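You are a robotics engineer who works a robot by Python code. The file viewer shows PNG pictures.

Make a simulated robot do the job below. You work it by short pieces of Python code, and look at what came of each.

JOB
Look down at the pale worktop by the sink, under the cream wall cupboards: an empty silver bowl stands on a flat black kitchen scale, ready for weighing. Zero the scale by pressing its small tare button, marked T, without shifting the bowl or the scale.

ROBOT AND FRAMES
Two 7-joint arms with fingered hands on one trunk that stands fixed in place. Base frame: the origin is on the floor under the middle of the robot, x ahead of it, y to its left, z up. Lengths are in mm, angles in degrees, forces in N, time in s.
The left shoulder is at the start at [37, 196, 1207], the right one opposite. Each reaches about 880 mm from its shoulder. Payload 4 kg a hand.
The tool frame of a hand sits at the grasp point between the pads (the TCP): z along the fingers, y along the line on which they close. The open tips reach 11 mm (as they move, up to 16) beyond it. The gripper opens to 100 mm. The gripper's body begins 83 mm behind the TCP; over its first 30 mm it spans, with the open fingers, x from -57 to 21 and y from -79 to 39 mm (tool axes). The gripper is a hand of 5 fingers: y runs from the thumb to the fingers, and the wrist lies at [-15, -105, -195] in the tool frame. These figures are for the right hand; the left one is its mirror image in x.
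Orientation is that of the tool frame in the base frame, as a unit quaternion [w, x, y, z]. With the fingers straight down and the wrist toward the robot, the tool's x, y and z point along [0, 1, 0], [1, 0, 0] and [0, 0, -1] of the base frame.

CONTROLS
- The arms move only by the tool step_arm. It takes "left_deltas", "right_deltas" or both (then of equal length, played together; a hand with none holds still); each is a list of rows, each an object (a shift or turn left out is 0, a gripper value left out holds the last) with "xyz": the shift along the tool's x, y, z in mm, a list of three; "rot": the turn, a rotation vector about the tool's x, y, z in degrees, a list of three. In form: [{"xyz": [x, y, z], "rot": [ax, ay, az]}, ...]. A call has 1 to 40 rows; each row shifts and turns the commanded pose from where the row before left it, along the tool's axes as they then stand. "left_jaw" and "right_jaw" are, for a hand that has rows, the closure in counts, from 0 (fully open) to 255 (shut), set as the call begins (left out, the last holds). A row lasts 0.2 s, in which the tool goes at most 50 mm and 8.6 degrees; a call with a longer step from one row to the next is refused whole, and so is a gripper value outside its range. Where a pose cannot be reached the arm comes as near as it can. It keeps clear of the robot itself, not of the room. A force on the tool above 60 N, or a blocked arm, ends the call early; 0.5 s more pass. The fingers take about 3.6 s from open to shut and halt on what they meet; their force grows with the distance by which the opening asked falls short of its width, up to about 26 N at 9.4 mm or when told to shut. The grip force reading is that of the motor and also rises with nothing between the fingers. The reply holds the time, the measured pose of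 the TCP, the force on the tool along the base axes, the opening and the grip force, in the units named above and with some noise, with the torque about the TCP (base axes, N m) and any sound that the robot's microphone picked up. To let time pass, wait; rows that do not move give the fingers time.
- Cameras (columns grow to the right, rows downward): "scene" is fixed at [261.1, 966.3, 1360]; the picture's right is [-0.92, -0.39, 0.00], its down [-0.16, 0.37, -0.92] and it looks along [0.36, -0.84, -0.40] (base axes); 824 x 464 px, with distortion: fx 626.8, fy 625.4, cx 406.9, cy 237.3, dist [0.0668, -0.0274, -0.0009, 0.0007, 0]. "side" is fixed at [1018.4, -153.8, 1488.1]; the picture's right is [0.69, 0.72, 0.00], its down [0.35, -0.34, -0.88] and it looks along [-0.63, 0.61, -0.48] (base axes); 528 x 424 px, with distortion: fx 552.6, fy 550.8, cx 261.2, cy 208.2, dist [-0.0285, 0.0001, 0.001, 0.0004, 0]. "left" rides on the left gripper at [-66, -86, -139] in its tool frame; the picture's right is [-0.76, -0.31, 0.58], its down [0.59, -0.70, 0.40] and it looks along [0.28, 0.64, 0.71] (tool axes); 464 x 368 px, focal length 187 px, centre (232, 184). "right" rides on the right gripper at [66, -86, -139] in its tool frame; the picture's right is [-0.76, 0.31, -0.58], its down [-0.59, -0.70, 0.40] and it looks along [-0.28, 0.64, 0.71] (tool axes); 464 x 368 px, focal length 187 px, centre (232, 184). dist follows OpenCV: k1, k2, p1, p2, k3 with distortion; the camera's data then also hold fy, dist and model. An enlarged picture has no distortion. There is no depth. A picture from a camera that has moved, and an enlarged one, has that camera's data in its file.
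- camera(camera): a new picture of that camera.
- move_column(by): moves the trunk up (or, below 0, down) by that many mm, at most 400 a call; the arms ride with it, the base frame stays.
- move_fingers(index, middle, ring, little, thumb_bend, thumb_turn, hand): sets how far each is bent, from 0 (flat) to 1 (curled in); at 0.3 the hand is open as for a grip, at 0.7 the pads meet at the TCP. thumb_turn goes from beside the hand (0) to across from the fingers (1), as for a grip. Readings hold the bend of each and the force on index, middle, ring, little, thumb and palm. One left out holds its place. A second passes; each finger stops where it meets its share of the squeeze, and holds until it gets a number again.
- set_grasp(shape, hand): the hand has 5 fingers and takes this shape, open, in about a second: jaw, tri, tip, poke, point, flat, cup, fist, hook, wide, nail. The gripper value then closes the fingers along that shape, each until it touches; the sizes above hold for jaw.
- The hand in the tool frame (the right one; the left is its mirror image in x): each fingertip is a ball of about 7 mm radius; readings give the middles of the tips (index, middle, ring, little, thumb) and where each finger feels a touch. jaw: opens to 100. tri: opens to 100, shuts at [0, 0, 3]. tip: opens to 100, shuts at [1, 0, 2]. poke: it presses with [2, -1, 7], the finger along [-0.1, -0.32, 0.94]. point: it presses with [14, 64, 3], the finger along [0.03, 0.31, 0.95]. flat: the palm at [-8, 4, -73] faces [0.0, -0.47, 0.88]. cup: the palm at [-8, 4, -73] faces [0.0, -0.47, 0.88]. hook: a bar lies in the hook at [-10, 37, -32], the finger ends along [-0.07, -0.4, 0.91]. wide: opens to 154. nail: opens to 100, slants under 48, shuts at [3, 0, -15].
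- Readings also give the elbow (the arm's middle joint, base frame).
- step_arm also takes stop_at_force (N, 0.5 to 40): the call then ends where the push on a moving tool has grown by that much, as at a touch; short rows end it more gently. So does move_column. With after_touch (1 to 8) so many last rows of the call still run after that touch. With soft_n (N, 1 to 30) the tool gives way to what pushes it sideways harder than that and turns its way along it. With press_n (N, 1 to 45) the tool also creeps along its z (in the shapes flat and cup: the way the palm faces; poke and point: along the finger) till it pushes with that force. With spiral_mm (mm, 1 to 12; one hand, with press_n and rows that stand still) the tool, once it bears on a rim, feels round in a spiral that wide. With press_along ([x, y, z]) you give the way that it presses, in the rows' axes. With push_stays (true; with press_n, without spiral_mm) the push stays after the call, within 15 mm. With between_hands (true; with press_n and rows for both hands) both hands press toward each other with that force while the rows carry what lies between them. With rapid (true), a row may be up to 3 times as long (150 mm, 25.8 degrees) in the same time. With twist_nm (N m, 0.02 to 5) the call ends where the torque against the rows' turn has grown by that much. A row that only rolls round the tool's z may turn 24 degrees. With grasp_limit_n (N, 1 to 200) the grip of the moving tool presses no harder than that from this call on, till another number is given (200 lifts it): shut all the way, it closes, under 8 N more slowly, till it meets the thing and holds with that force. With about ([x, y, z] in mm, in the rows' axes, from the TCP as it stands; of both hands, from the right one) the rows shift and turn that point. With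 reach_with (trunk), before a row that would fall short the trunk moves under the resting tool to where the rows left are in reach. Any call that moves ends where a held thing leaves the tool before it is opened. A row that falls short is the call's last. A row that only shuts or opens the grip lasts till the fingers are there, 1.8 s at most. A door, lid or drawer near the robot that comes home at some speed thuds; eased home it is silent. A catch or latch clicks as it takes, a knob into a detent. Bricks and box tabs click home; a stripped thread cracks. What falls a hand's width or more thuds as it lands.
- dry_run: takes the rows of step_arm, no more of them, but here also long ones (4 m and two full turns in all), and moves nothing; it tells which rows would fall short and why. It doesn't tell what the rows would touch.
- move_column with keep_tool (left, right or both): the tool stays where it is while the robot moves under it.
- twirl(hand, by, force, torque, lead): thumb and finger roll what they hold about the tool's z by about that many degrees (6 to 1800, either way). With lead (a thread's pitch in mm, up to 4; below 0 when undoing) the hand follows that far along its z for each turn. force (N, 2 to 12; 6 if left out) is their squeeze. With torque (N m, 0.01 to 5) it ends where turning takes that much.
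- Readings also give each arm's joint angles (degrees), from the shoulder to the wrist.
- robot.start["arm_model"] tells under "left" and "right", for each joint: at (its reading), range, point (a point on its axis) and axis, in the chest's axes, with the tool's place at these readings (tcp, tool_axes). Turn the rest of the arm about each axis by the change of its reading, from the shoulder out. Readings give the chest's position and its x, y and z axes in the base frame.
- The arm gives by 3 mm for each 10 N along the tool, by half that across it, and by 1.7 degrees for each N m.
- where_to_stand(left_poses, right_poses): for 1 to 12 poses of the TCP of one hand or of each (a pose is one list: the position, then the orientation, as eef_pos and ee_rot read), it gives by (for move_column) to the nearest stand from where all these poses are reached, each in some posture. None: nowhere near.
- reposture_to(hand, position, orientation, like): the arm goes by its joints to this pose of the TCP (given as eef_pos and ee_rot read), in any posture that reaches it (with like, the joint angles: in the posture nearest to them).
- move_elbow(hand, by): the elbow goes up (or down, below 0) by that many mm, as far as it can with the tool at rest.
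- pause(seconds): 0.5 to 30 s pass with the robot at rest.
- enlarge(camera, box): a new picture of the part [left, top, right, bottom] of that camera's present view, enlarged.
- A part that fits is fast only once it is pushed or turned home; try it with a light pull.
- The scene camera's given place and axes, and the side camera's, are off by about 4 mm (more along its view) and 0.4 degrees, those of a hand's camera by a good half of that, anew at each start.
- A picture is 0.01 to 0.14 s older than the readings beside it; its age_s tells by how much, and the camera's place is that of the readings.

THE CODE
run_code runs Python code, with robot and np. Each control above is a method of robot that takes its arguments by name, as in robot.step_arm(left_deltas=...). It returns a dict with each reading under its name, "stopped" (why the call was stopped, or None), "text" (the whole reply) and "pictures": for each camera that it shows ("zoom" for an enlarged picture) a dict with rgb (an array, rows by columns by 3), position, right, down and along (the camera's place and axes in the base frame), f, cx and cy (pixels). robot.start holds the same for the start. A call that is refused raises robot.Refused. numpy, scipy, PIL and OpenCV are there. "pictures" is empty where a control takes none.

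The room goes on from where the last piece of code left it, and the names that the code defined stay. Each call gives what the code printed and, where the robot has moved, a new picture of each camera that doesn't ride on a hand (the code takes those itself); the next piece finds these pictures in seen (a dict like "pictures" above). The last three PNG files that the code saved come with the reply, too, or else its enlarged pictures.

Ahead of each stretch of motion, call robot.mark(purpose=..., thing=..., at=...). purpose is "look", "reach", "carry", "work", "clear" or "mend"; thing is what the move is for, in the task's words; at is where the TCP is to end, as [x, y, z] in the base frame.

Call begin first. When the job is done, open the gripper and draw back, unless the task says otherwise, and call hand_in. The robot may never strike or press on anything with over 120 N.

Request:
begin()

```text
The code runs in /workdir/runs/start0.
time_s: 0.0
left_eef_pos: [315.7, 409.0, 1174.2]
left_ee_rot: [0.0, 0.707, 0.707, 0.0]
left_ft_force: [-0.1, 0.8, -0.3]
left_moment: [0.03, -0.04, 0.01]
left_grip_width: 99.5
left_grasp_force: 0.1
left_shape: jaw
left_bend: [0.3, 0.3, 0.3, 0.3, 0.3, 0.98]
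left_finger forces: [0.1, 0.1, 0.1, 0.1, 0.1, 0.0]
left_fingertips: [[-5.0, 55.3, 0.0], [10.7, 56.5, 3.8], [28.1, 58.7, -0.1], [43.1, 53.1, -20.9], [0.3, -58.4, 2.1]]
left_joint angles: [-1.2, 71.0, 56.2, 131.1, 87.7, -109.1, 26.3]
left_elbow: [44.1, 528.7, 1116.8]
right_eef_pos: [623.0, 25.6, 1164.0]
right_ee_rot: [-0.001, 0.707, 0.707, 0.0]
right_ft_force: [-0.1, -0.6, 1.1]
right_moment: [0.02, 0.0, 0.01]
right_grip_width: 99.9
right_grasp_force: 0.1
right_shape: jaw
right_bend: [0.3, 0.3, 0.3, 0.3, 0.3, 0.98]
right_finger forces: [0.0, 0.0, 0.0, 0.0, 0.0, 0.0]
right_fingertips: [[5.7, 55.4, -0.5], [-11.2, 56.9, 4.3], [-28.3, 56.8, 0.2], [-42.9, 52.9, -20.3], [-0.6, -57.5, 2.8]]
right_joint angles: [112.5, 15.7, -92.6, 79.6, -105.6, 79.8, -114.4]
right_elbow: [358.0, -260.2, 1316.2]
trunk travel left (down, up): [-405.0, 342.0]
chest position: [17.7, -0.3, 1208.0]
chest axes: [[0.9984, 0.0005, -0.0558], [-0.0005, 1.0, -0.0001], [0.0558, 0.0001, 0.9984]]
at 0 s; pictures: scene, side
```

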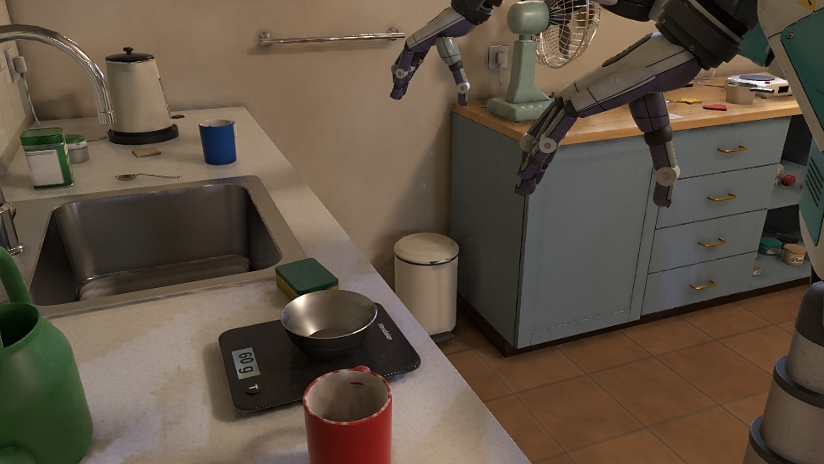

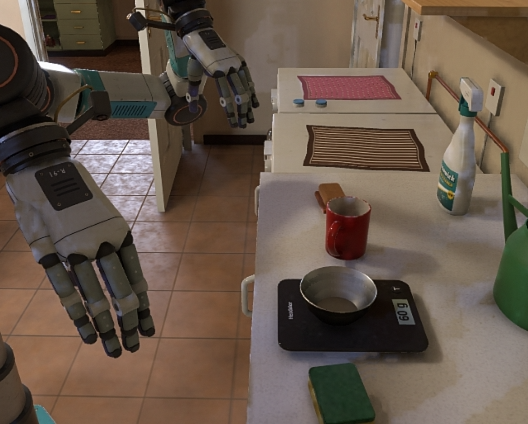

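```python
from PIL import Image
import json
print(robot.start.keys())
z1=robot.enlarge(camera="scene",box=[205,325,315,425])
z2=robot.enlarge(camera="side",box=[360,265,440,345])
z3=robot.enlarge(camera="scene",box=[190,250,450,464])
for n,z in (("z1",z1),("z2",z2),("z3",z3)):
    p=z["pictures"]["zoom"]
    print(z["text"]); print({k:(v if k!="rgb" else v.shape) for k,v in p.items()})
    Image.fromarray(p["rgb"]).save(n+".png")
print(robot.start["arm_model"])
for k,p in robot.start["pictures"].items():
    print(k,{k:(v if k!="rgb" else v.shape) for k,v in p.items()})
```

```text
dict_keys(['stopped', 'text', 'time_s', 'left_eef_pos', 'left_ee_rot', 'left_ft_force', 'left_moment', 'left_grip_width', 'left_grasp_force', 'left_shape', 'left_bend', 'left_finger forces', 'left_fingertips', 'left_joint angles', 'left_elbow', 'right_eef_pos', 'right_ee_rot', 'right_ft_force', 'right_moment', 'right_grip_width', 'right_grasp_force', 'right_shape', 'right_bend', 'right_finger forces', 'right_fingertips', 'right_joint angles', 'right_elbow', 'trunk travel left (down, up)', 'chest position', 'chest axes', 'pictures', 'arm_model'])
4.61 times; it has an f, cx and cy of its own
{'position': array([ 261.1,  966.3, 1360. ]), 'right': array([-0.9202, -0.3913,  0.    ]), 'down': array([-0.157 ,  0.3692, -0.916 ]), 'along': array([ 0.3585, -0.8429, -0.4012]), 'f': 2891.8, 'cx': 1085.2, 'cy': -403.0, 'age_s': 0.036, 'rgb': (460, 824, 3)}
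5.27 times; it has an f, cx and cy of its own
{'position': array([1018.4, -153.8, 1488.1]), 'right': array([0.6938, 0.7202, 0.    ]), 'down': array([ 0.3479, -0.3352, -0.8756]), 'along': array([-0.6306,  0.6074, -0.4831]), 'f': 2909.5, 'cx': -468.9, 'cy': -300.0, 'age_s': 0.031, 'rgb': (425, 528, 3)}
2.16 times; it has an f, cx and cy of its own
{'position': array([ 261.1,  966.3, 1360. ]), 'right': array([-0.9202, -0.3913,  0.    ]), 'down': array([-0.157 ,  0.3692, -0.916 ]), 'along': array([ 0.3585, -0.8429, -0.4012]), 'f': 1354.6, 'cx': 598.2, 'cy': -27.5, 'age_s': 0.036, 'rgb': (460, 824, 3)}
{'left': {'at': [-1.25, 71.0, 56.22, 131.14, 87.72, -109.08, 26.28], 'range': [[-66.0, 170.0], [-23.0, 147.0], [-147.0, 147.0], [2.0, 144.0], [-164.0, 164.0], [-115.0, 115.0], [-172.0, 172.0]], 'point': [[19.8, 125.1, 0.1], [19.8, 196.1, 0.2], [19.0, 293.4, -33.4], [34.8, 528.8, -88.0], [90.3, 513.5, 0.8], [184.2, 423.4, 172.4], [219.7, 423.4, 130.4]], 'axis': [[0.0, -1.0, -0.0001], [0.9998, 0.0, -0.0216], [0.007, -0.9455, 0.3255], [0.8196, -0.181, -0.5436], [-0.4361, 0.4183, -0.7968], [-0.3387, -0.8966, -0.2853], [-0.6454, 0.0007, 0.7638]], 'slides': [False, False, False, False, False, False, False], 'tcp': [300.1, 408.2, -16.3], 'tool_axes': [[0.0006, 1.0, -0.0005], [0.9984, -0.0005, 0.0558], [0.0558, -0.0005, -0.9984]]}, 'right': {'at': [112.51, 15.74, -92.63, 79.55, -105.59, 79.82, -114.39], 'range': [[-66.0, 170.0], [-23.0, 147.0], [-147.0, 147.0], [2.0, 144.0], [-164.0, 164.0], [-115.0, 115.0], [-172.0, 172.0]], 'point': [[19.8, -125.3, 0.1], [19.8, -196.3, 0.1], [111.3, -224.2, 38.1], [333.1, -260.2, 128.5], [401.2, -182.7, 152.1], [492.7, 10.4, 179.5], [528.2, 10.4, 137.5]], 'axis': [[0.0, -1.0, -0.0001], [0.3829, 0.0001, -0.9238], [0.8891, -0.2714, 0.3686], [-0.371, 0.0441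, 0.9276], [0.4247, 0.8963, 0.1273], [-0.6957, 0.4131, -0.5877], [0.6453, -0.0001, -0.7639]], 'slides': [False, False, False, False, False, False, False], 'tcp': [608.6, 25.4, -9.3], 'tool_axes': [[0.0001, 1.0, 0.0], [0.9985, -0.0001, 0.0556], [0.0556, 0.0, -0.9985]]}}
scene {'position': array([ 261.1,  966.3, 1360. ]), 'right': array([-0.9202, -0.3913,  0.    ]), 'down': array([-0.157 ,  0.3692, -0.916 ]), 'along': array([ 0.3585, -0.8429, -0.4012]), 'f': 626.8, 'cx': 406.9, 'cy': 237.3, 'fy': 625.4, 'dist': array([ 0.0668, -0.0274, -0.0009,  0.0007,  0.    ]), 'model': 'radial', 'age_s': 0.036, 'rgb': (464, 824, 3)}
right {'position': array([ 538.1,   90.5, 1303.2]), 'right': array([ 0.3075, -0.7572,  0.5764]), 'down': array([-0.7028, -0.589 , -0.399 ]), 'along': array([ 0.6416, -0.2824, -0.7132]), 'f': 187.1, 'cx': 232.0, 'cy': 184.0, 'age_s': 0.037, 'rgb': (368, 464, 3)}
left {'position': array([ 229.8,  343.3, 1313.5]), 'right': array([-0.307 , -0.7569, -0.577 ]), 'down': array([-0.7036,  0.5887, -0.398 ]), 'along': array([ 0.6409,  0.2838, -0.7132]), 'f': 187.1, 'cx': 232.0, 'cy': 184.0, 'age_s': 0.023, 'rgb': (368, 464, 3)}
side {'position': array([1018.4, -153.8, 1488.1]), 'right': array([0.6938, 0.7202, 0.    ]), 'down': array([ 0.3479, -0.3352, -0.8756]), 'along': array([-0.6306,  0.6074, -0.4831]), 'f': 552.6, 'cx': 261.2, 'cy': 208.2, 'fy': 550.8, 'dist': array([-0.0285,  0.0001,  0.001 ,  0.0004,  0.    ]), 'model': 'radial', 'age_s': 0.031, 'rgb': (424, 528, 3)}
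at 0 s; pictures: z1.png, z2.png, z3.png
```

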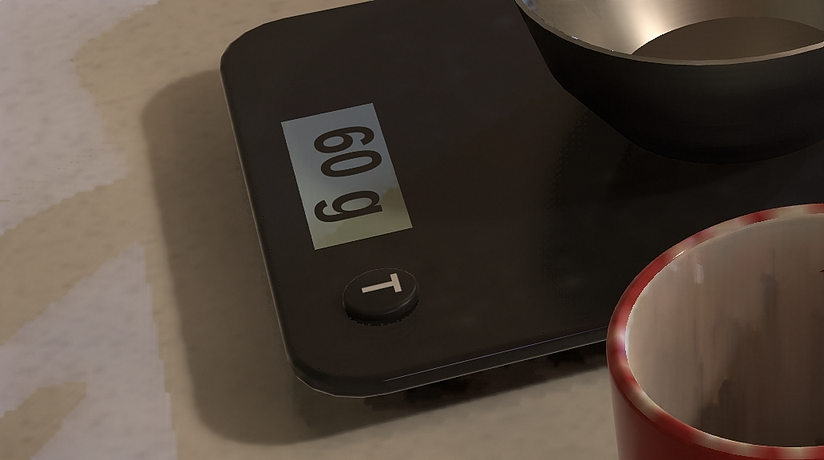

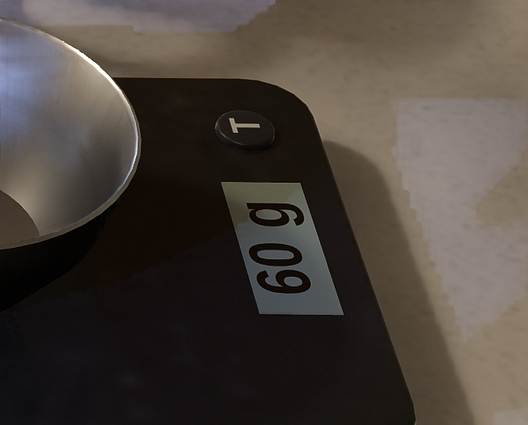

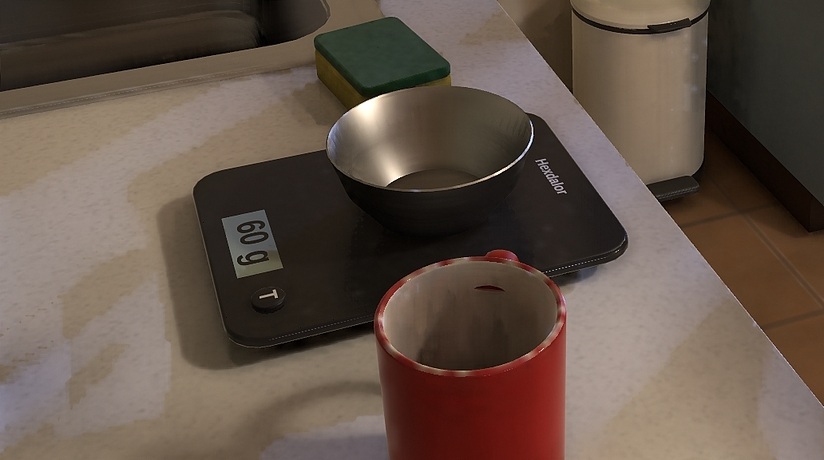

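```python
import cv2
from scipy.spatial.transform import Rotation as Rot
np.set_printoptions(precision=2,suppress=True,linewidth=150)
def ray(p,u,v):
    if "dist" in p:
        K=np.array([[p["f"],0,p["cx"]],[0,p.get("fy",p["f"]),p["cy"]],[0,0,1]])
        x,y=cv2.undistortPoints(np.array([[[u,v]]],float),K,np.array(p["dist"],float))[0,0]
    else:
        x=(u-p["cx"])/p["f"]; y=(v-p["cy"])/p["f"]
    d=x*np.array(p["right"])+y*np.array(p["down"])+np.array(p["along"])
    return np.array(p["position"],float),d/np.linalg.norm(d)
def tri(*rs):
    A=np.zeros((3,3));b=np.zeros(3)
    for o,d in rs:
        M=np.eye(3)-np.outer(d,d);A+=M;b+=M@o
    X=np.linalg.solve(A,b)
    return X,[round(float(np.linalg.norm(np.cross(X-o,d))),2) for o,d in rs]
def proj(p,X):
    d=np.array(X,float)-p["position"];x=d@p["right"]/(d@p["along"]);y=d@p["down"]/(d@p["along"])
    if "dist" in p:
        k1,k2,p1,p2,k3=p["dist"];r2=x*x+y*y;s=1+k1*r2+k2*r2*r2
        x,y=x*s+2*p1*x*y+p2*(r2+2*x*x),y*s+p1*(r2+2*y*y)+2*p2*x*y
    return np.array([p["cx"]+p["f"]*x,p["cy"]+p.get("fy",p["f"])*y])
def onz(r,z):
    o,d=r;return o+d*(z-o[2])/d[2]
P1=z1["pictures"]["zoom"];P2=z2["pictures"]["zoom"];P3=z3["pictures"]["zoom"]
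S=robot.start["pictures"]
pairs={"Tjoin":((396,283),(233,125.5)),"Tfoot":((362,289),(259,125.5)),"btn":((380,290),(245,128)),
"d1":((281,122),(343,315)),"d2":((373,103),(260,314)),"d3":((412,227),(221,182)),"d4":((315,250),(300,183))}
for k,(a,b) in pairs.items():
    print(k,*tri(ray(P1,*a),ray(P2,*b)))
print("bowl rim centre",*tri(ray(P3,430,139),ray(S["side"],338,290)))
print("mug rim centre",*tri(ray(P3,470,316),ray(S["side"],349,206)))
z4=robot.enlarge(camera="side",box=[260,170,460,370])
Image.fromarray(z4["pictures"]["zoom"]["rgb"]).save("z4.png")
for k in("left","right"):
    Image.fromarray(S[k]["rgb"]).resize((928,736),Image.LANCZOS).save(k+".png")
```

```text
Tjoin [639.63 509.69 931.62] [4.47, 4.47]
Tfoot [645.52 515.07 931.94] [4.49, 4.49]
btn [642.38 512.41 930.69] [4.45, 4.45]
d1 [710.91 460.61 928.49] [4.33, 4.33]
d2 [693.89 443.96 928.47] [4.42, 4.42]
d3 [651.53 486.47 928.93] [4.37, 4.37]
d4 [668.45 503.29 928.73] [4.57, 4.57]
bowl rim centre [607.86 400.18 970.11] [3.42, 3.42]
mug rim centre [ 490.7   571.12 1006.31] [3.9, 3.9]
at 0 s; pictures: z4.png, left.png, right.png
```

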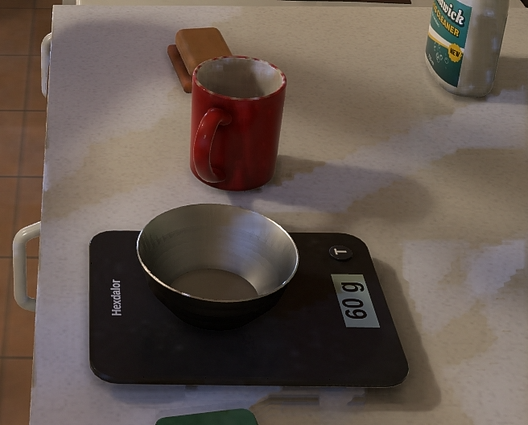

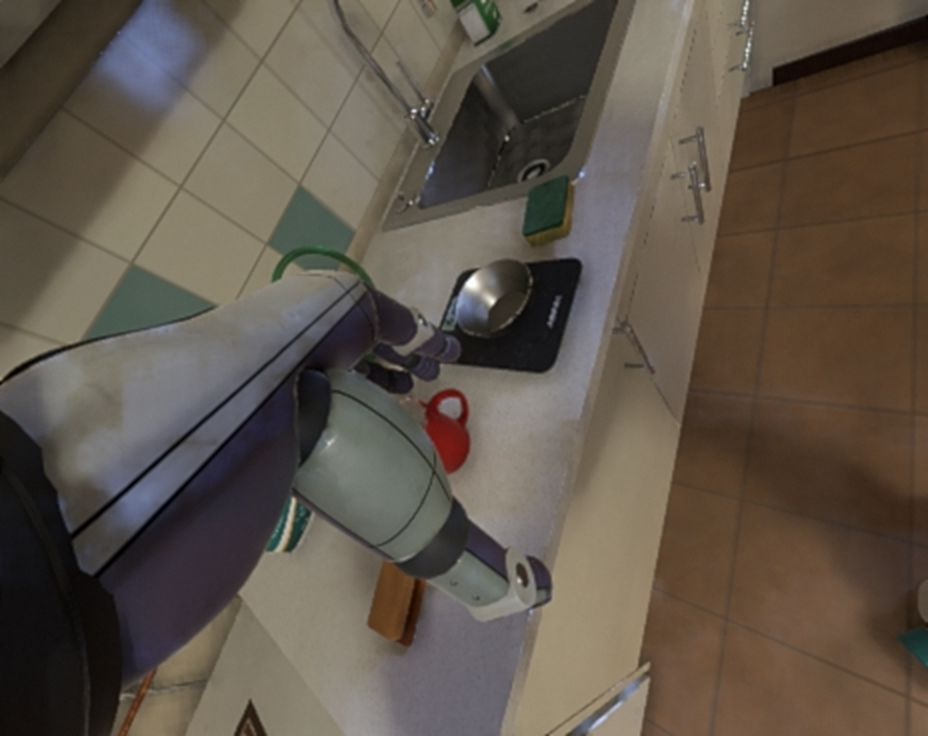

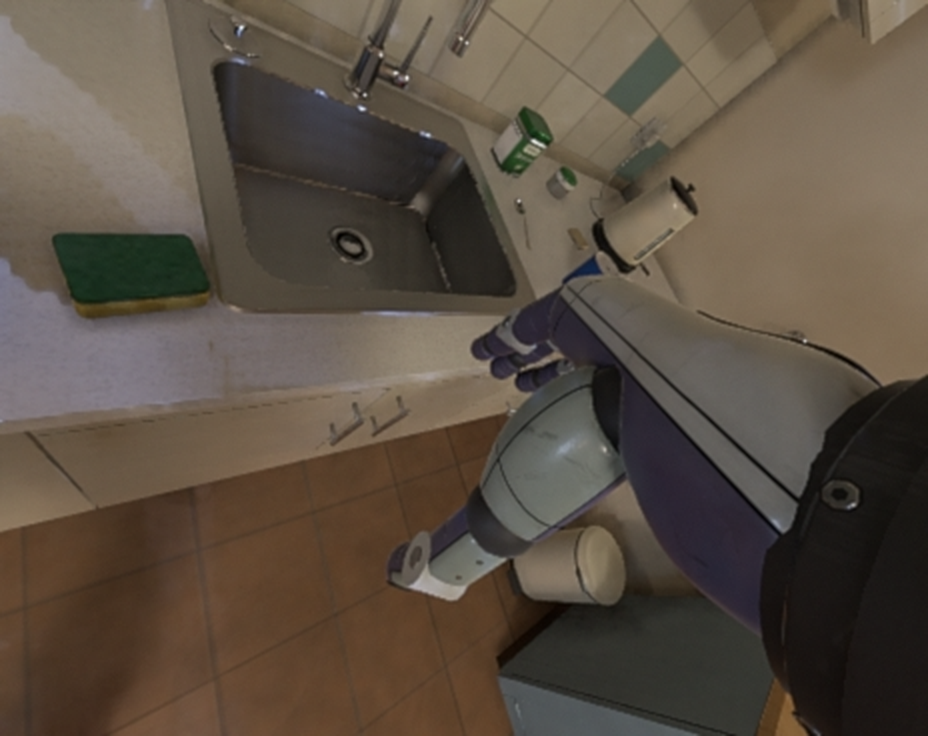

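```python
def R_of(q): return Rot.from_quat([q[1],q[2],q[3],q[0]])
def q_of(R):
    x,y,z,w=R.as_quat();return [w,x,y,z]
def rows_from(p0,R0,poses):
    rows=[];p=np.array(p0,float);R=R0
    for pn,Rn in poses:
        rows.append({"xyz":[float(v) for v in R.inv().apply(np.array(pn)-p)],"rot":[float(v) for v in (R.inv()*Rn).as_rotvec(degrees=True)]})
        p=np.array(pn,float);R=Rn
    return rows
Rdown=Rot.from_matrix(np.array([[0,1,0],[1,0,0],[0,0,-1]]).T)
B=np.array([642.4,512.4,931.5])
# button size
a=onz(ray(P2,215,128),927);b=onz(ray(P2,275,128),927);print("button dia",np.linalg.norm(a-b))
a=onz(ray(P3,327,150),970);b=onz(ray(P3,534,130),970);print("bowl dia",np.linalg.norm(a-b))
print("can",onz(ray(S["side"],495,300),915),onz(ray(S["scene"],92,430),915))
p0=np.array(robot.start["left_eef_pos"]);R0=R_of(robot.start["left_ee_rot"])
for tilt in (0,10,18):
    Rg=Rot.from_euler("z",15,degrees=True)*Rdown*Rot.from_euler("x",-tilt,degrees=True)
    print("tilt",tilt,"finger",Rg.apply([0.1,-0.32,0.94]),"wrist",B+Rg.apply([17,-104,-202]),"cam",B+Rg.apply([-64,-85,-146]))
    pg=B+[0,0,40]-Rg.apply([-2,-1,7])
    poses=[]
    N=16
    c1=p0+(pg-p0)*[0.5,0.5,0];c2=pg+[0,0,110]
    for i in range(1,N+1):
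        t=i/N;s=t*t*(3-2*t)
        p=(1-s)**3*p0+3*(1-s)**2*s*c1+3*(1-s)*s*s*c2+s**3*pg
        poses.append((p,R0*Rot.from_rotvec((R0.inv()*Rg).as_rotvec()*s)))
    rows=rows_from(p0,R0,poses+[(pg-[0,0,45],Rg)])
    print(max(np.linalg.norm(r["xyz"]) for r in rows))
    print(robot.dry_run(left_deltas=rows)["text"])
```

```text
button dia 18.91035044011989
bowl dia 115.4558182214766
can [765.95 626.79 915.  ] [762.84 613.64 915.  ]
tilt 0 finger [-0.33  0.01 -0.94] wrist [ 537.54  501.9  1133.5 ] cam [ 576.86  428.58 1077.5 ]
45.0
every row is in reach
left fingertips at the last pose, as now bent (base frame): [[698.0, 522.0, 934.0], [695.0, 539.0, 930.0], [692.0, 556.0, 934.0], [683.0, 569.0, 955.0], [587.0, 499.0, 931.0]]
tilt 10 finger [-0.17  0.06 -0.98] wrist [ 505.19  493.23 1112.37] cam [ 553.62  422.35 1060.52]
45.00000000000001
every row is in reach
left fingertips at the last pose, as now bent (base frame): [[696.0, 521.0, 943.0], [694.0, 538.0, 940.0], [690.0, 555.0, 944.0], [677.0, 567.0, 964.0], [587.0, 498.0, 921.0]]
tilt 18 finger [-0.04  0.09 -0.99] wrist [ 482.17  487.07 1091.48] cam [ 537.3   417.98 1044.09]
45.000000000000014
every row is in reach
left fingertips at the last pose, as now bent (base frame): [[693.0, 521.0, 951.0], [691.0, 538.0, 948.0], [687.0, 554.0, 952.0], [672.0, 566.0, 970.0], [588.0, 499.0, 913.0]]
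at 0 s; pictures: scene, side
```

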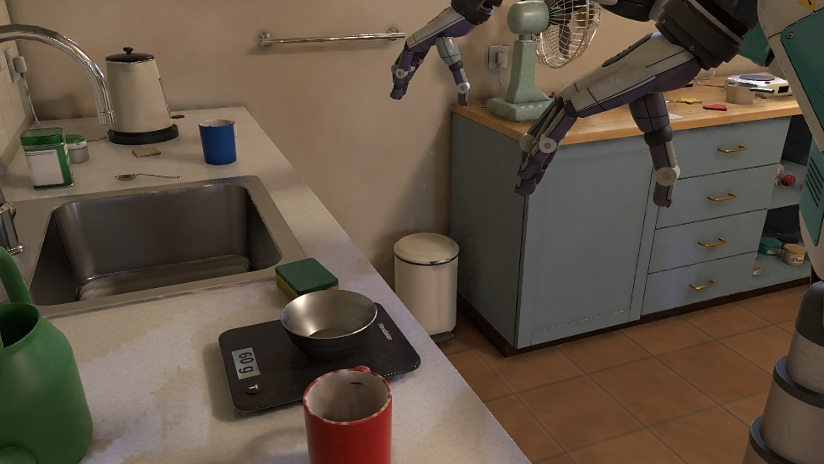

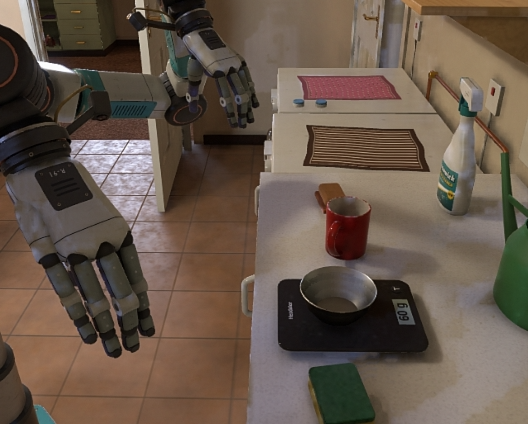

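```python
robot.mark(purpose="reach",thing="tare button of the kitchen scale",at=[642,512,975])
r=robot.set_grasp(shape="poke",hand="left")
print(r["text"])
za=robot.enlarge(camera="scene",box=[490,20,770,220])["pictures"]["zoom"]
zb=robot.enlarge(camera="side",box=[120,0,290,140])["pictures"]["zoom"]
L0=robot.camera(camera="left")["pictures"]["left"]
Image.fromarray(za["rgb"]).save("za.png");Image.fromarray(zb["rgb"]).save("zb.png")
Image.fromarray(L0["rgb"]).resize((928,736),Image.LANCZOS).save("left.png")
```

```text
time_s: 1.6
left_eef_pos: [315.6, 409.0, 1174.2]
left_ee_rot: [0.0, 0.707, 0.707, 0.0]
left_ft_force: [0.5, 0.1, 1.0]
left_moment: [-0.02, 0.02, 0.03]
left_grip_width: 0.0
left_grasp_force: 0.0
left_shape: poke
left_bend: [0.71, 0.89, 0.9, 0.91, 1.0, 0.94]
left_finger forces: [0.1, 0.0, 0.0, 0.0, 0.0, 0.0]
left_fingertips: [[-1.9, 5.3, 1.0], [8.6, -10.0, -28.9], [24.7, -14.1, -34.5], [36.9, -13.5, -40.1], [-11.2, 1.2, -36.2]]
left_joint angles: [-1.3, 71.0, 56.2, 131.2, 87.7, -109.1, 26.3]
left_elbow: [44.1, 528.7, 1116.8]
right_eef_pos: [622.9, 25.5, 1164.0]
right_ee_rot: [-0.001, 0.707, 0.707, 0.0]
right_ft_force: [-0.6, -1.2, -0.5]
right_moment: [-0.02, 0.03, 0.0]
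right_grip_width: 99.9
right_grasp_force: 0.0
right_shape: jaw
right_bend: [0.3, 0.3, 0.3, 0.3, 0.3, 0.98]
right_finger forces: [0.0, 0.0, 0.0, 0.0, 0.0, 0.0]
right_fingertips: [[5.7, 55.4, -0.5], [-11.2, 56.9, 4.3], [-28.3, 56.8, 0.2], [-42.9, 52.9, -20.3], [-0.6, -57.5, 2.8]]
right_joint angles: [112.5, 15.7, -92.6, 79.6, -105.6, 79.8, -114.4]
right_elbow: [358.0, -260.2, 1316.2]
trunk travel left (down, up): [-405.0, 342.0]
chest position: [17.7, -0.3, 1208.0]
chest axes: [[0.9984, 0.0005, -0.0558], [-0.0005, 1.0, -0.0001], [0.0558, 0.0001, 0.9984]]
at 2 s; pictures: scene, side, za.png, zb.png, left.png
```

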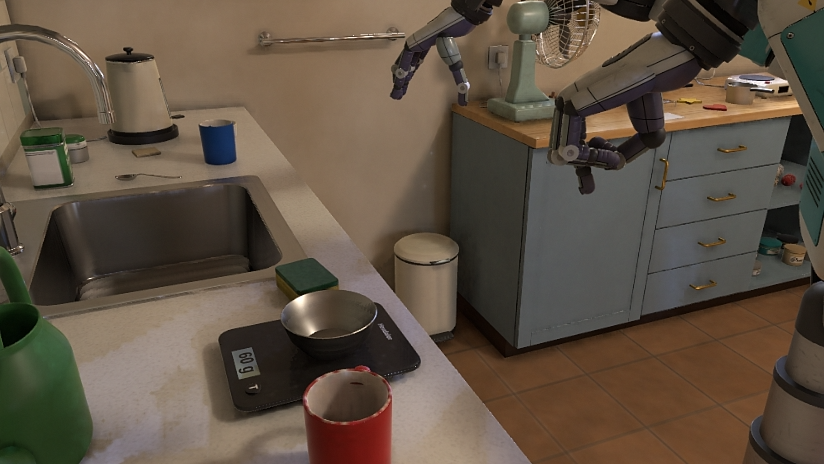

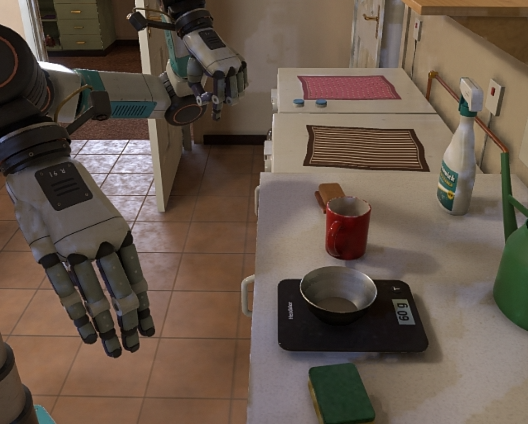

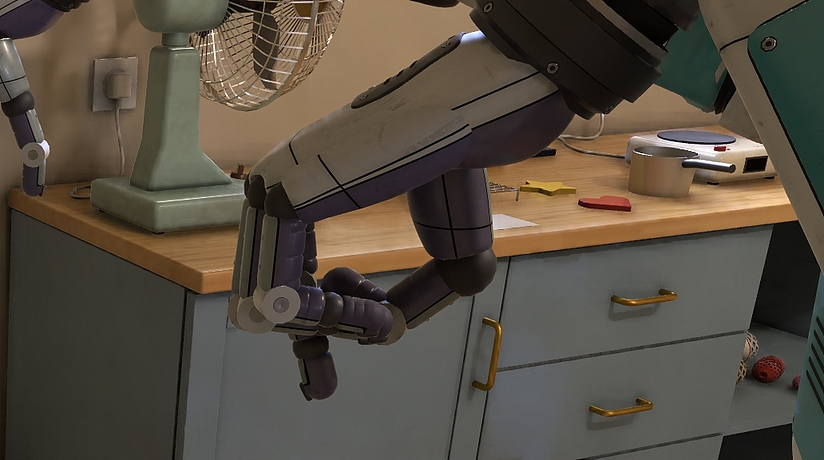

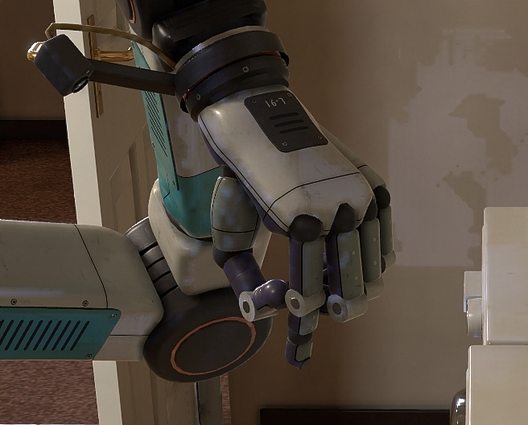

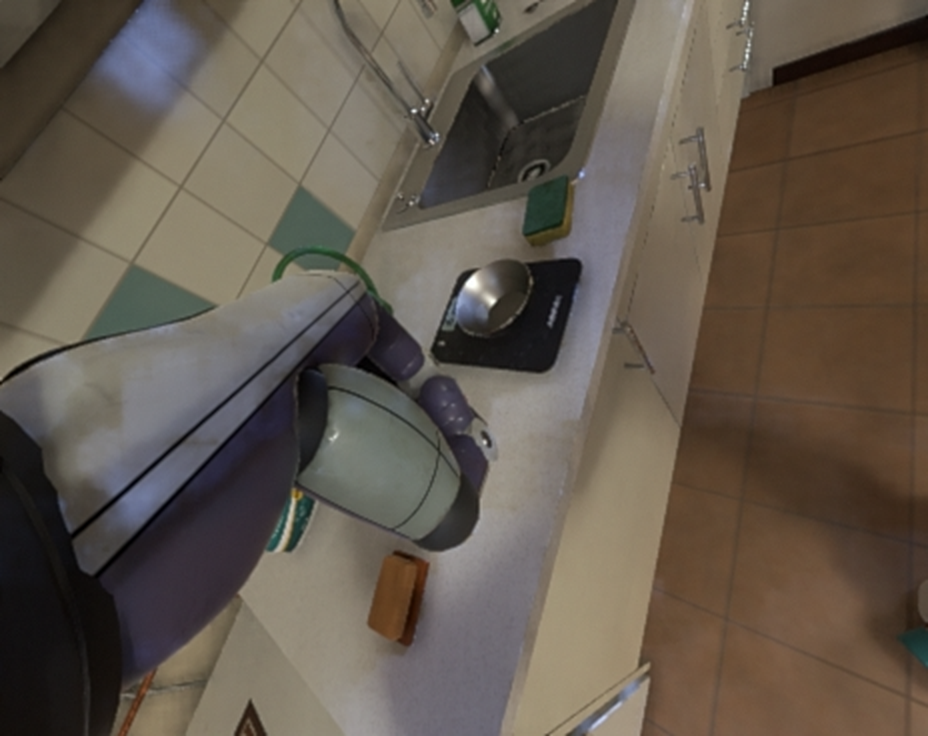

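```python
def tipw(r,i=0): return np.array(r["left_eef_pos"])+R_of(r["left_ee_rot"]).apply(r["left_fingertips"][i])
T=tipw(r);print(T,proj(za,T),proj(zb,T))
u=proj(L0,B);print(u)
zl=robot.enlarge(camera="left",box=[205,125,295,195])["pictures"]["zoom"]
Image.fromarray(zl["rgb"]).resize((928,736),Image.LANCZOS).save("zl.png");print(zl["rgb"].shape,proj(zl,B)*2)
def handcam(p,R):
    R0=R_of(r["left_ee_rot"]);p0=np.array(r["left_eef_pos"])
    D=R*R0.inv()
    return dict(position=p+D.apply(L0["position"]-p0),right=D.apply(L0["right"]),down=D.apply(L0["down"]),along=D.apply(L0["along"]),f=L0["f"],cx=L0["cx"],cy=L0["cy"])
tipT=np.array([-1.9,5.3,1.0])
for tilt in (0,8,15):
    Rg=Rot.from_euler("z",15,degrees=True)*Rdown*Rot.from_euler("x",-tilt,degrees=True)
    for h in (20,30,40,60):
        pg=B+[0,0,7+h]-Rg.apply(tipT)
        print(tilt,h,proj(handcam(pg,Rg),B)*2)
def zoom_at(cam,X,w):
    p=robot.camera(camera=cam)["pictures"][cam];u=proj(p,X);H,W=p["rgb"].shape[:2];h=w*H/W
    return robot.enlarge(camera=cam,box=[int(u[0]-w/2),int(u[1]-h/2),int(u[0]+w/2),int(u[1]+h/2)])["pictures"]["zoom"]
def draw(p,pts,name,k=1):
    im=cv2.resize(np.ascontiguousarray(p["rgb"]),None,fx=k,fy=k,interpolation=cv2.INTER_CUBIC)
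    im=(255*(im/255.)**0.65).astype(np.uint8)
    for X,rad,col in pts:
        u=proj(p,X)*k;rr=p["f"]*rad/((X-p["position"])@p["along"])*k
        cv2.circle(im,(int(round(u[0])),int(round(u[1]))),int(round(rr)),col,1);cv2.circle(im,(int(round(u[0])),int(round(u[1]))),1,col,-1)
    Image.fromarray(im).save(name)
ta=zoom_at("scene",T,137);tb=zoom_at("side",T,88)
draw(ta,[(T,7,(0,255,0))],"ta.png");draw(tb,[(T,7,(0,255,0))],"tb.png",2)
print(proj(ta,T),proj(tb,T)*2)
```

```text
[ 320.9  407.1 1173.2] [323.27 384.48] [291.83 355.1 ]
[221.09 171.62]
(368, 464, 3) [165.89 487.8 ]
0 20 [502.76 444.45]
0 30 [512.04 449.1 ]
0 40 [520.68 453.44]
0 60 [536.33 461.29]
8 20 [505.22 450.39]
8 30 [515.47 457.08]
8 40 [525.1  463.36]
8 60 [542.73 474.87]
15 20 [506.97 455.43]
15 30 [517.98 463.92]
15 40 [528.42 471.97]
15 60 [547.76 486.87]
[416.56 231.3 ] [539.69 429.59]
at 2 s; pictures: zl.png, ta.png, tb.png
```

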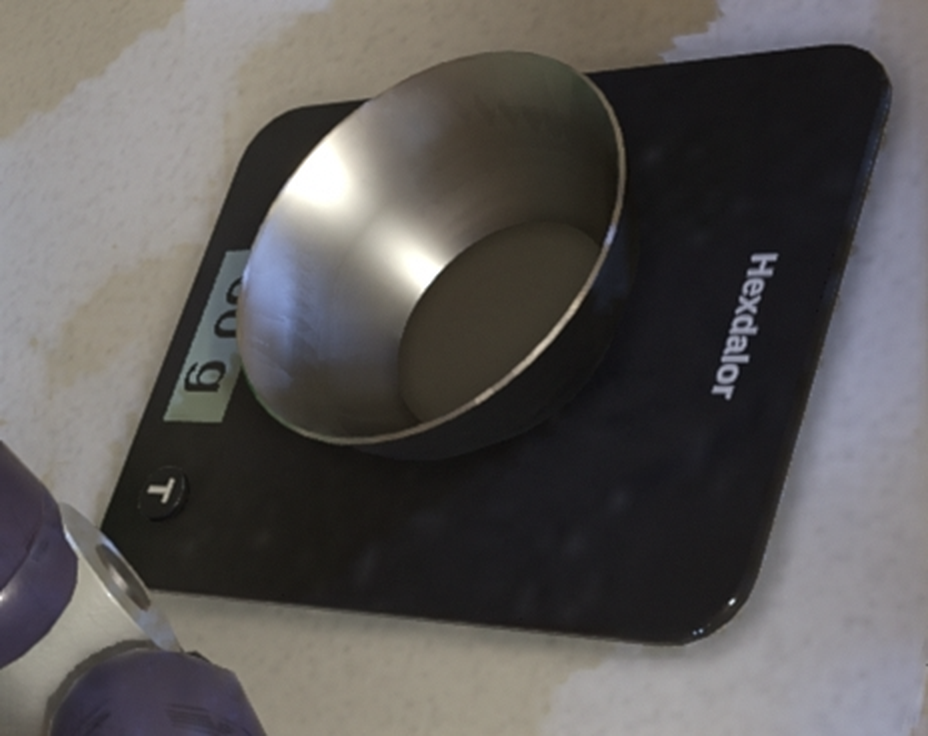

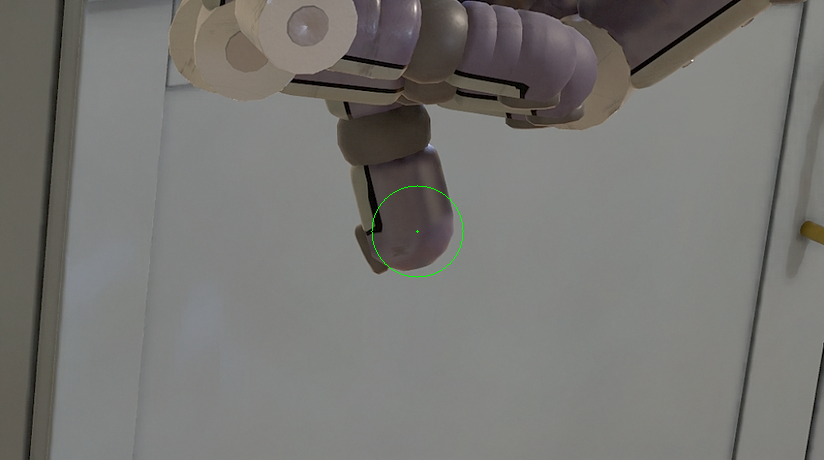

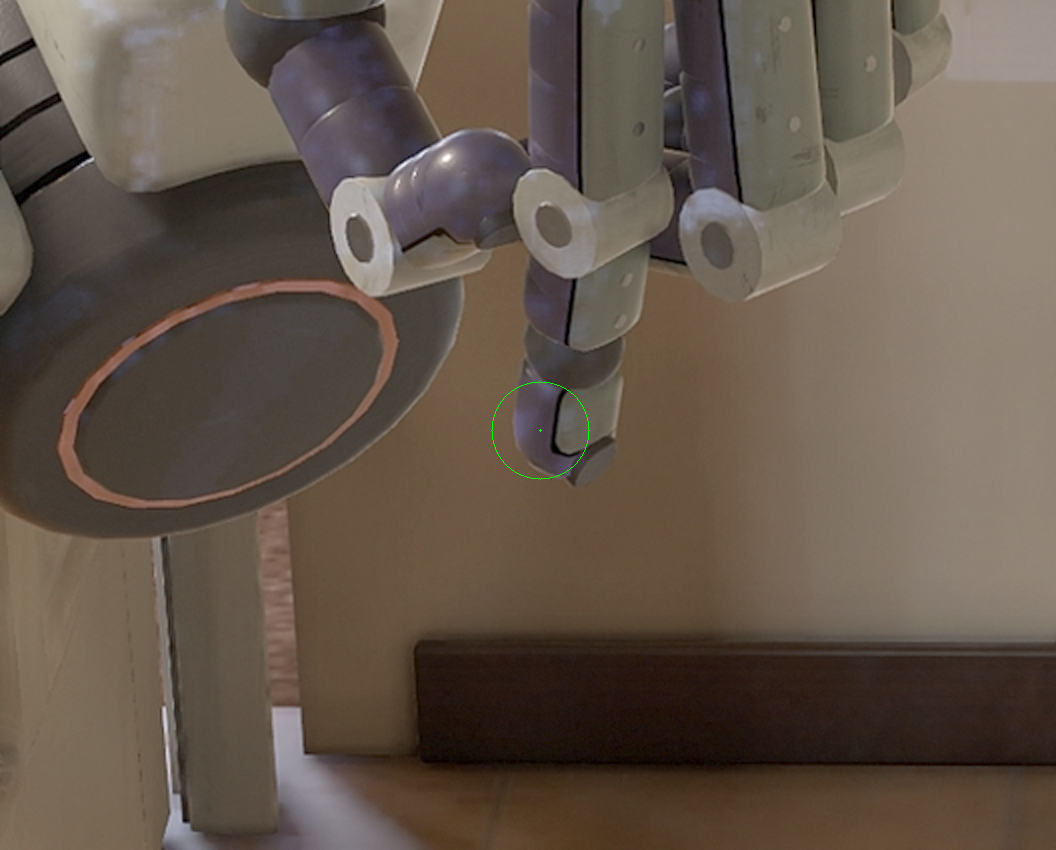

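```python
Rg=Rot.from_euler("z",12,degrees=True)*Rdown*Rot.from_euler("x",-6,degrees=True)
pg=B+[0,0,7+35]-Rg.apply(tipT)
p0=np.array(r["left_eef_pos"]);R0=R_of(r["left_ee_rot"])
poses=[];N=16
c1=p0+(pg-p0)*[0.5,0.5,0];c2=pg+[0,0,110]
for i in range(1,N+1):
    t=i/N;s=t*t*(3-2*t)
    p=(1-s)**3*p0+3*(1-s)**2*s*c1+3*(1-s)*s*s*c2+s**3*pg
    poses.append((p,R0*Rot.from_rotvec((R0.inv()*Rg).as_rotvec()*s)))
rows=rows_from(p0,R0,poses)
d=robot.dry_run(left_deltas=rows)["text"];print(d)
assert "every row is in reach" in d
robot.mark(purpose="reach",thing="tare button of the kitchen scale",at=[float(v) for v in pg])
r1=robot.step_arm(left_deltas=rows)
print(r1["text"]);T=tipw(r1);print(pg,T)
ha=zoom_at("scene",B+[0,0,22],160);hb=zoom_at("side",B+[0,0,20],88);hl=zoom_at("left",B,120)
for p,n,k in((ha,"ha.png",1.5),(hb,"hb.png",2),(hl,"hl.png",2)):
    draw(p,[(T,7,(0,255,0)),(B,1,(255,0,0))],n,k);print(n,proj(p,T)*k,proj(p,B)*k)
```

```text
every row is in reach
left fingertips at the last pose, as now bent (base frame): [[642.0, 511.0, 974.0], [622.0, 518.0, 1002.0], [615.0, 532.0, 1007.0], [613.0, 545.0, 1013.0], [637.0, 501.0, 1010.0]]
time_s: 6.1
left_eef_pos: [633.4, 511.6, 973.2]
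left_ee_rot: [0.031, 0.629, 0.776, 0.039]
left_ft_force: [-0.1, -0.5, 0.4]
left_moment: [0.02, 0.02, 0.05]
left_grip_width: 0.0
left_grasp_force: 0.0
left_shape: poke
left_bend: [0.72, 0.91, 0.94, 0.95, 1.0, 1.0]
left_finger forces: [0.0, 0.0, 0.1, 0.0, 0.0, 0.0]
left_fingertips: [[-2.8, 1.9, -0.7], [9.6, -11.5, -32.3], [24.0, -17.3, -40.6], [34.4, -16.1, -47.9], [-6.9, -2.7, -39.1]]
left_joint angles: [-56.5, 121.8, 30.7, 73.7, 94.4, -24.2, 29.7]
left_elbow: [215.3, 481.1, 1282.9]
right_eef_pos: [623.0, 25.7, 1164.1]
right_ee_rot: [-0.001, 0.707, 0.707, 0.0]
right_ft_force: [-0.8, -0.8, -0.1]
right_moment: [0.03, -0.02, 0.0]
right_grip_width: 99.9
right_grasp_force: 0.0
right_shape: jaw
right_bend: [0.3, 0.3, 0.3, 0.3, 0.3, 0.98]
right_finger forces: [0.0, 0.1, 0.1, 0.0, 0.1, 0.1]
right_fingertips: [[5.7, 55.4, -0.5], [-11.2, 56.9, 4.3], [-28.3, 56.8, 0.2], [-42.9, 52.9, -20.3], [-0.6, -57.5, 2.8]]
right_joint angles: [112.6, 15.9, -92.6, 79.7, -105.6, 79.9, -114.3]
right_elbow: [358.0, -260.2, 1316.2]
left joints allow a turn about the tool's z of: [0.0, 0.0]
trunk travel left (down, up): [-405.0, 342.0]
chest position: [18.0, -0.2, 1207.5]
chest axes: [[0.9984, 0.0025, -0.0563], [-0.0025, 1.0, -0.0002], [0.0563, 0.0003, 0.9984]]
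[636.75 513.14 973.94] [635.76 509.24 974.08]
ha.png [659.1  228.74] [636.78 478.81]
hb.png [494.56 281.96] [512.82 545.61]
hl.png [317.61 299.17] [468.45 372.08]
at 6 s; pictures: scene, side, ha.png, hb.png, hl.png
```

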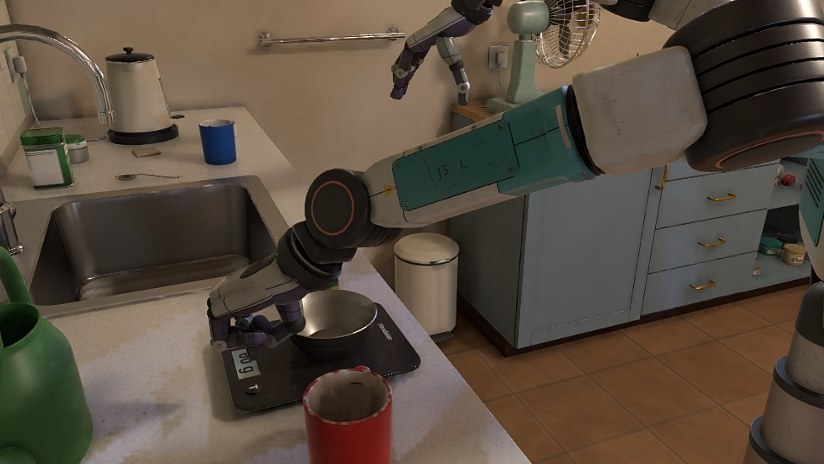

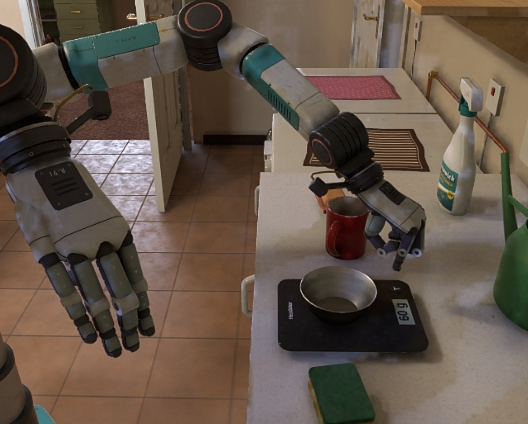

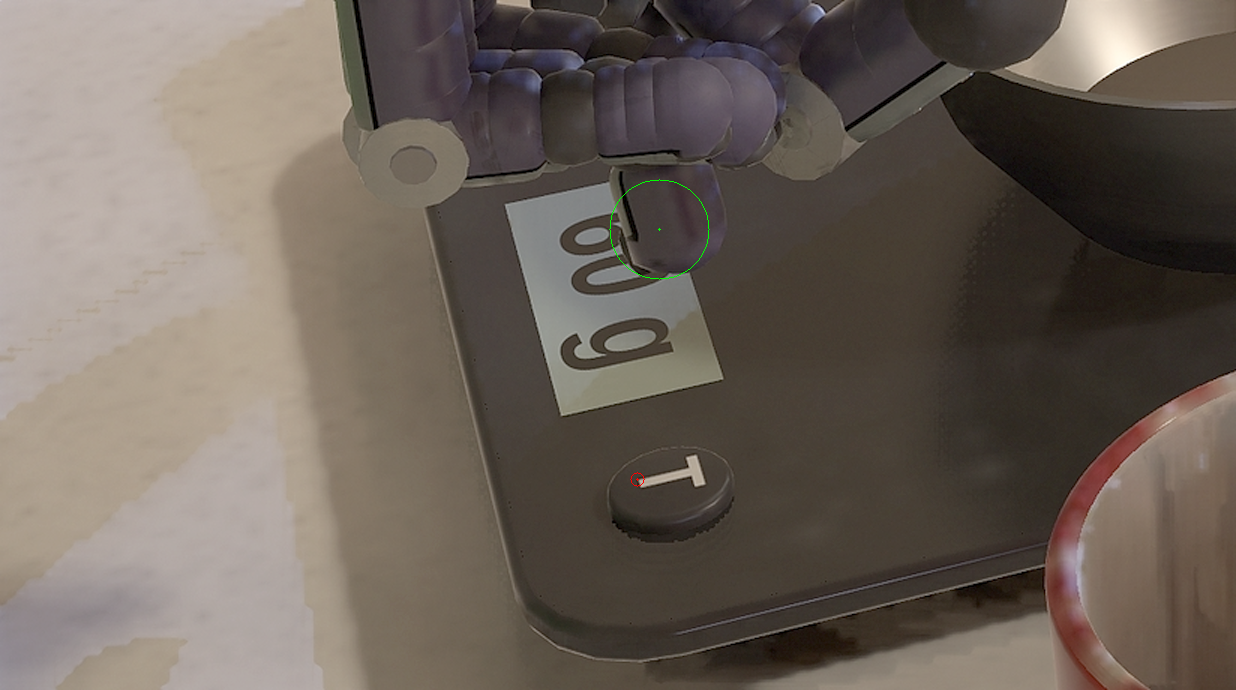

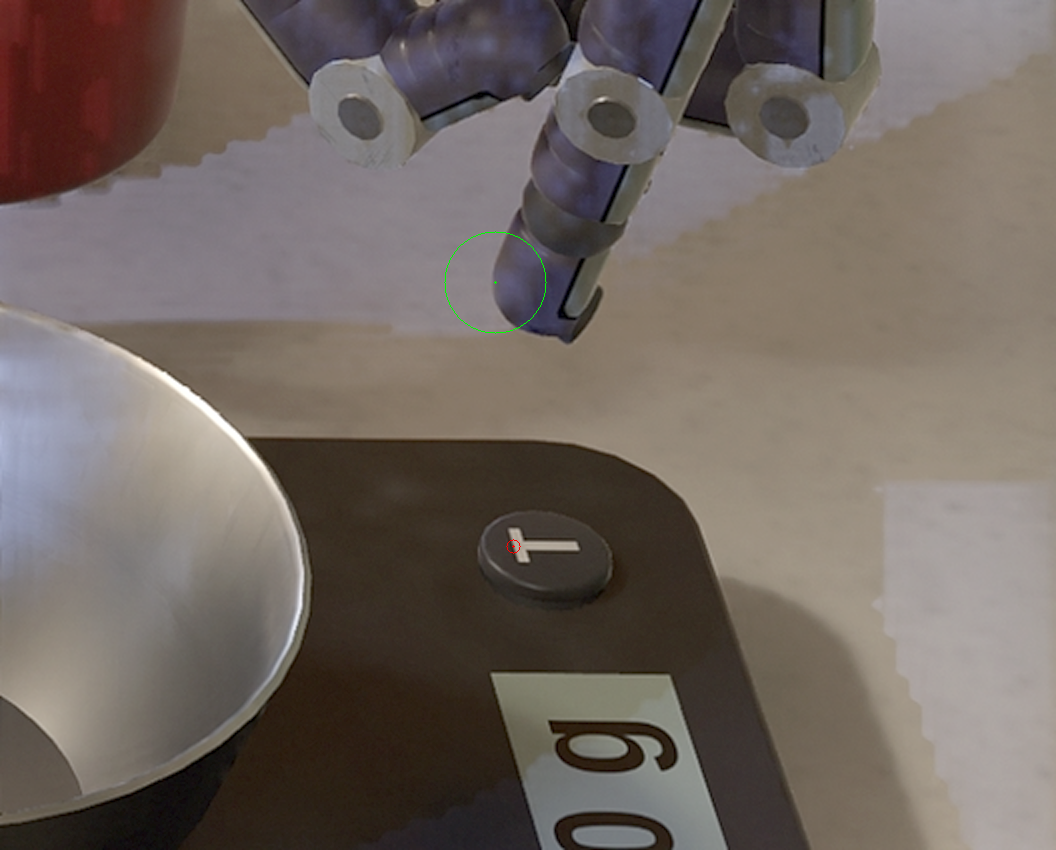

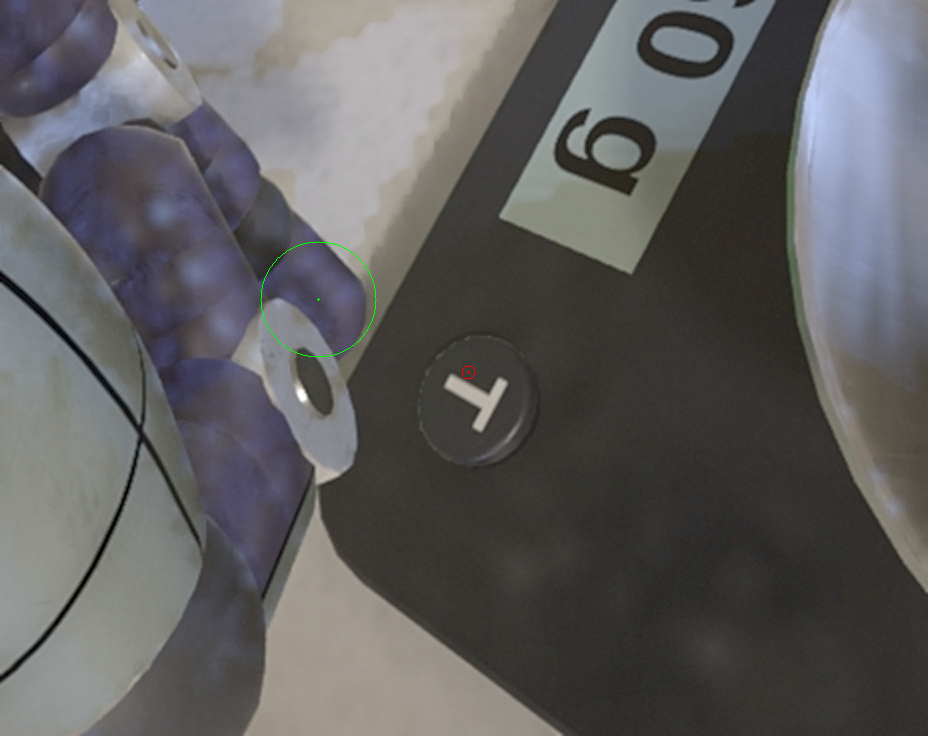

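```python
obs={"ha":(ha,1.5,(673,225),(671,486)),"hb":(hb,2,(543,287),(545,552)),"hl":(hl,2,(311,300),(475,399))}
rs=[]
for n,(p,k,t,b) in obs.items():
    off=proj(p,T)-np.array(t)/k
    rs.append(ray(p,*(np.array(b)/k+off)))
print("relative, all",tri(*rs));print("fixed only",tri(*rs[:2]))
print("hand cam two views",tri(ray(hl,475/2,399/2),ray(zl,161/2,492/2)))
print("hand cam on z",onz(ray(hl,475/2,399/2),932))
print("raw tip",tri(*[ray(p,*(np.array(t)/k)) for p,k,t,b in obs.values()]),"raw btn",tri(*[ray(p,*(np.array(b)/k)) for p,k,t,b in obs.values()]))
print("tip",T, "rot err",(Rg.inv()*R_of(r1["left_ee_rot"])).as_rotvec(degrees=True))
rows=rows_from(pg,Rg,[(pg+[2,2,-d],Rg) for d in (10,20,30,40,45)])
print(robot.dry_run(left_deltas=rows)["text"])
c=robot.camera(camera="left");print(c["text"],c["pictures"]["left"]["position"],hl["position"])
Image.fromarray(c["pictures"]["left"]["rgb"]).resize((928,736),Image.LANCZOS).save("left.png")
```

```text
relative, all (array([639.41, 512.14, 929.84]), [0.35, 0.55, 0.58])
fixed only (array([639.78, 511.98, 930.04]), [0.31, 0.31])
hand cam two views (array([635.59, 510.63, 937.17]), [1.12, 1.12])
hand cam on z [637.9  511.93 932.  ]
raw tip (array([637.33, 510.37, 973.96]), [3.85, 4.46, 1.02]) raw btn (array([640.95, 513.31, 929.77]), [4.07, 5.2, 1.68])
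tip [635.76 509.24 974.08] rot err [0.29 0.05 0.06]
every row is in reach
left fingertips at the last pose, as now bent (base frame): [[642.0, 512.0, 929.0], [622.0, 520.0, 960.0], [613.0, 533.0, 968.0], [612.0, 543.0, 975.0], [634.0, 506.0, 968.0]]
taken [ 549.2  427.4 1103.8] [ 549.2  427.4 1103.8]
at 6 s; pictures: scene, side, left.png
```

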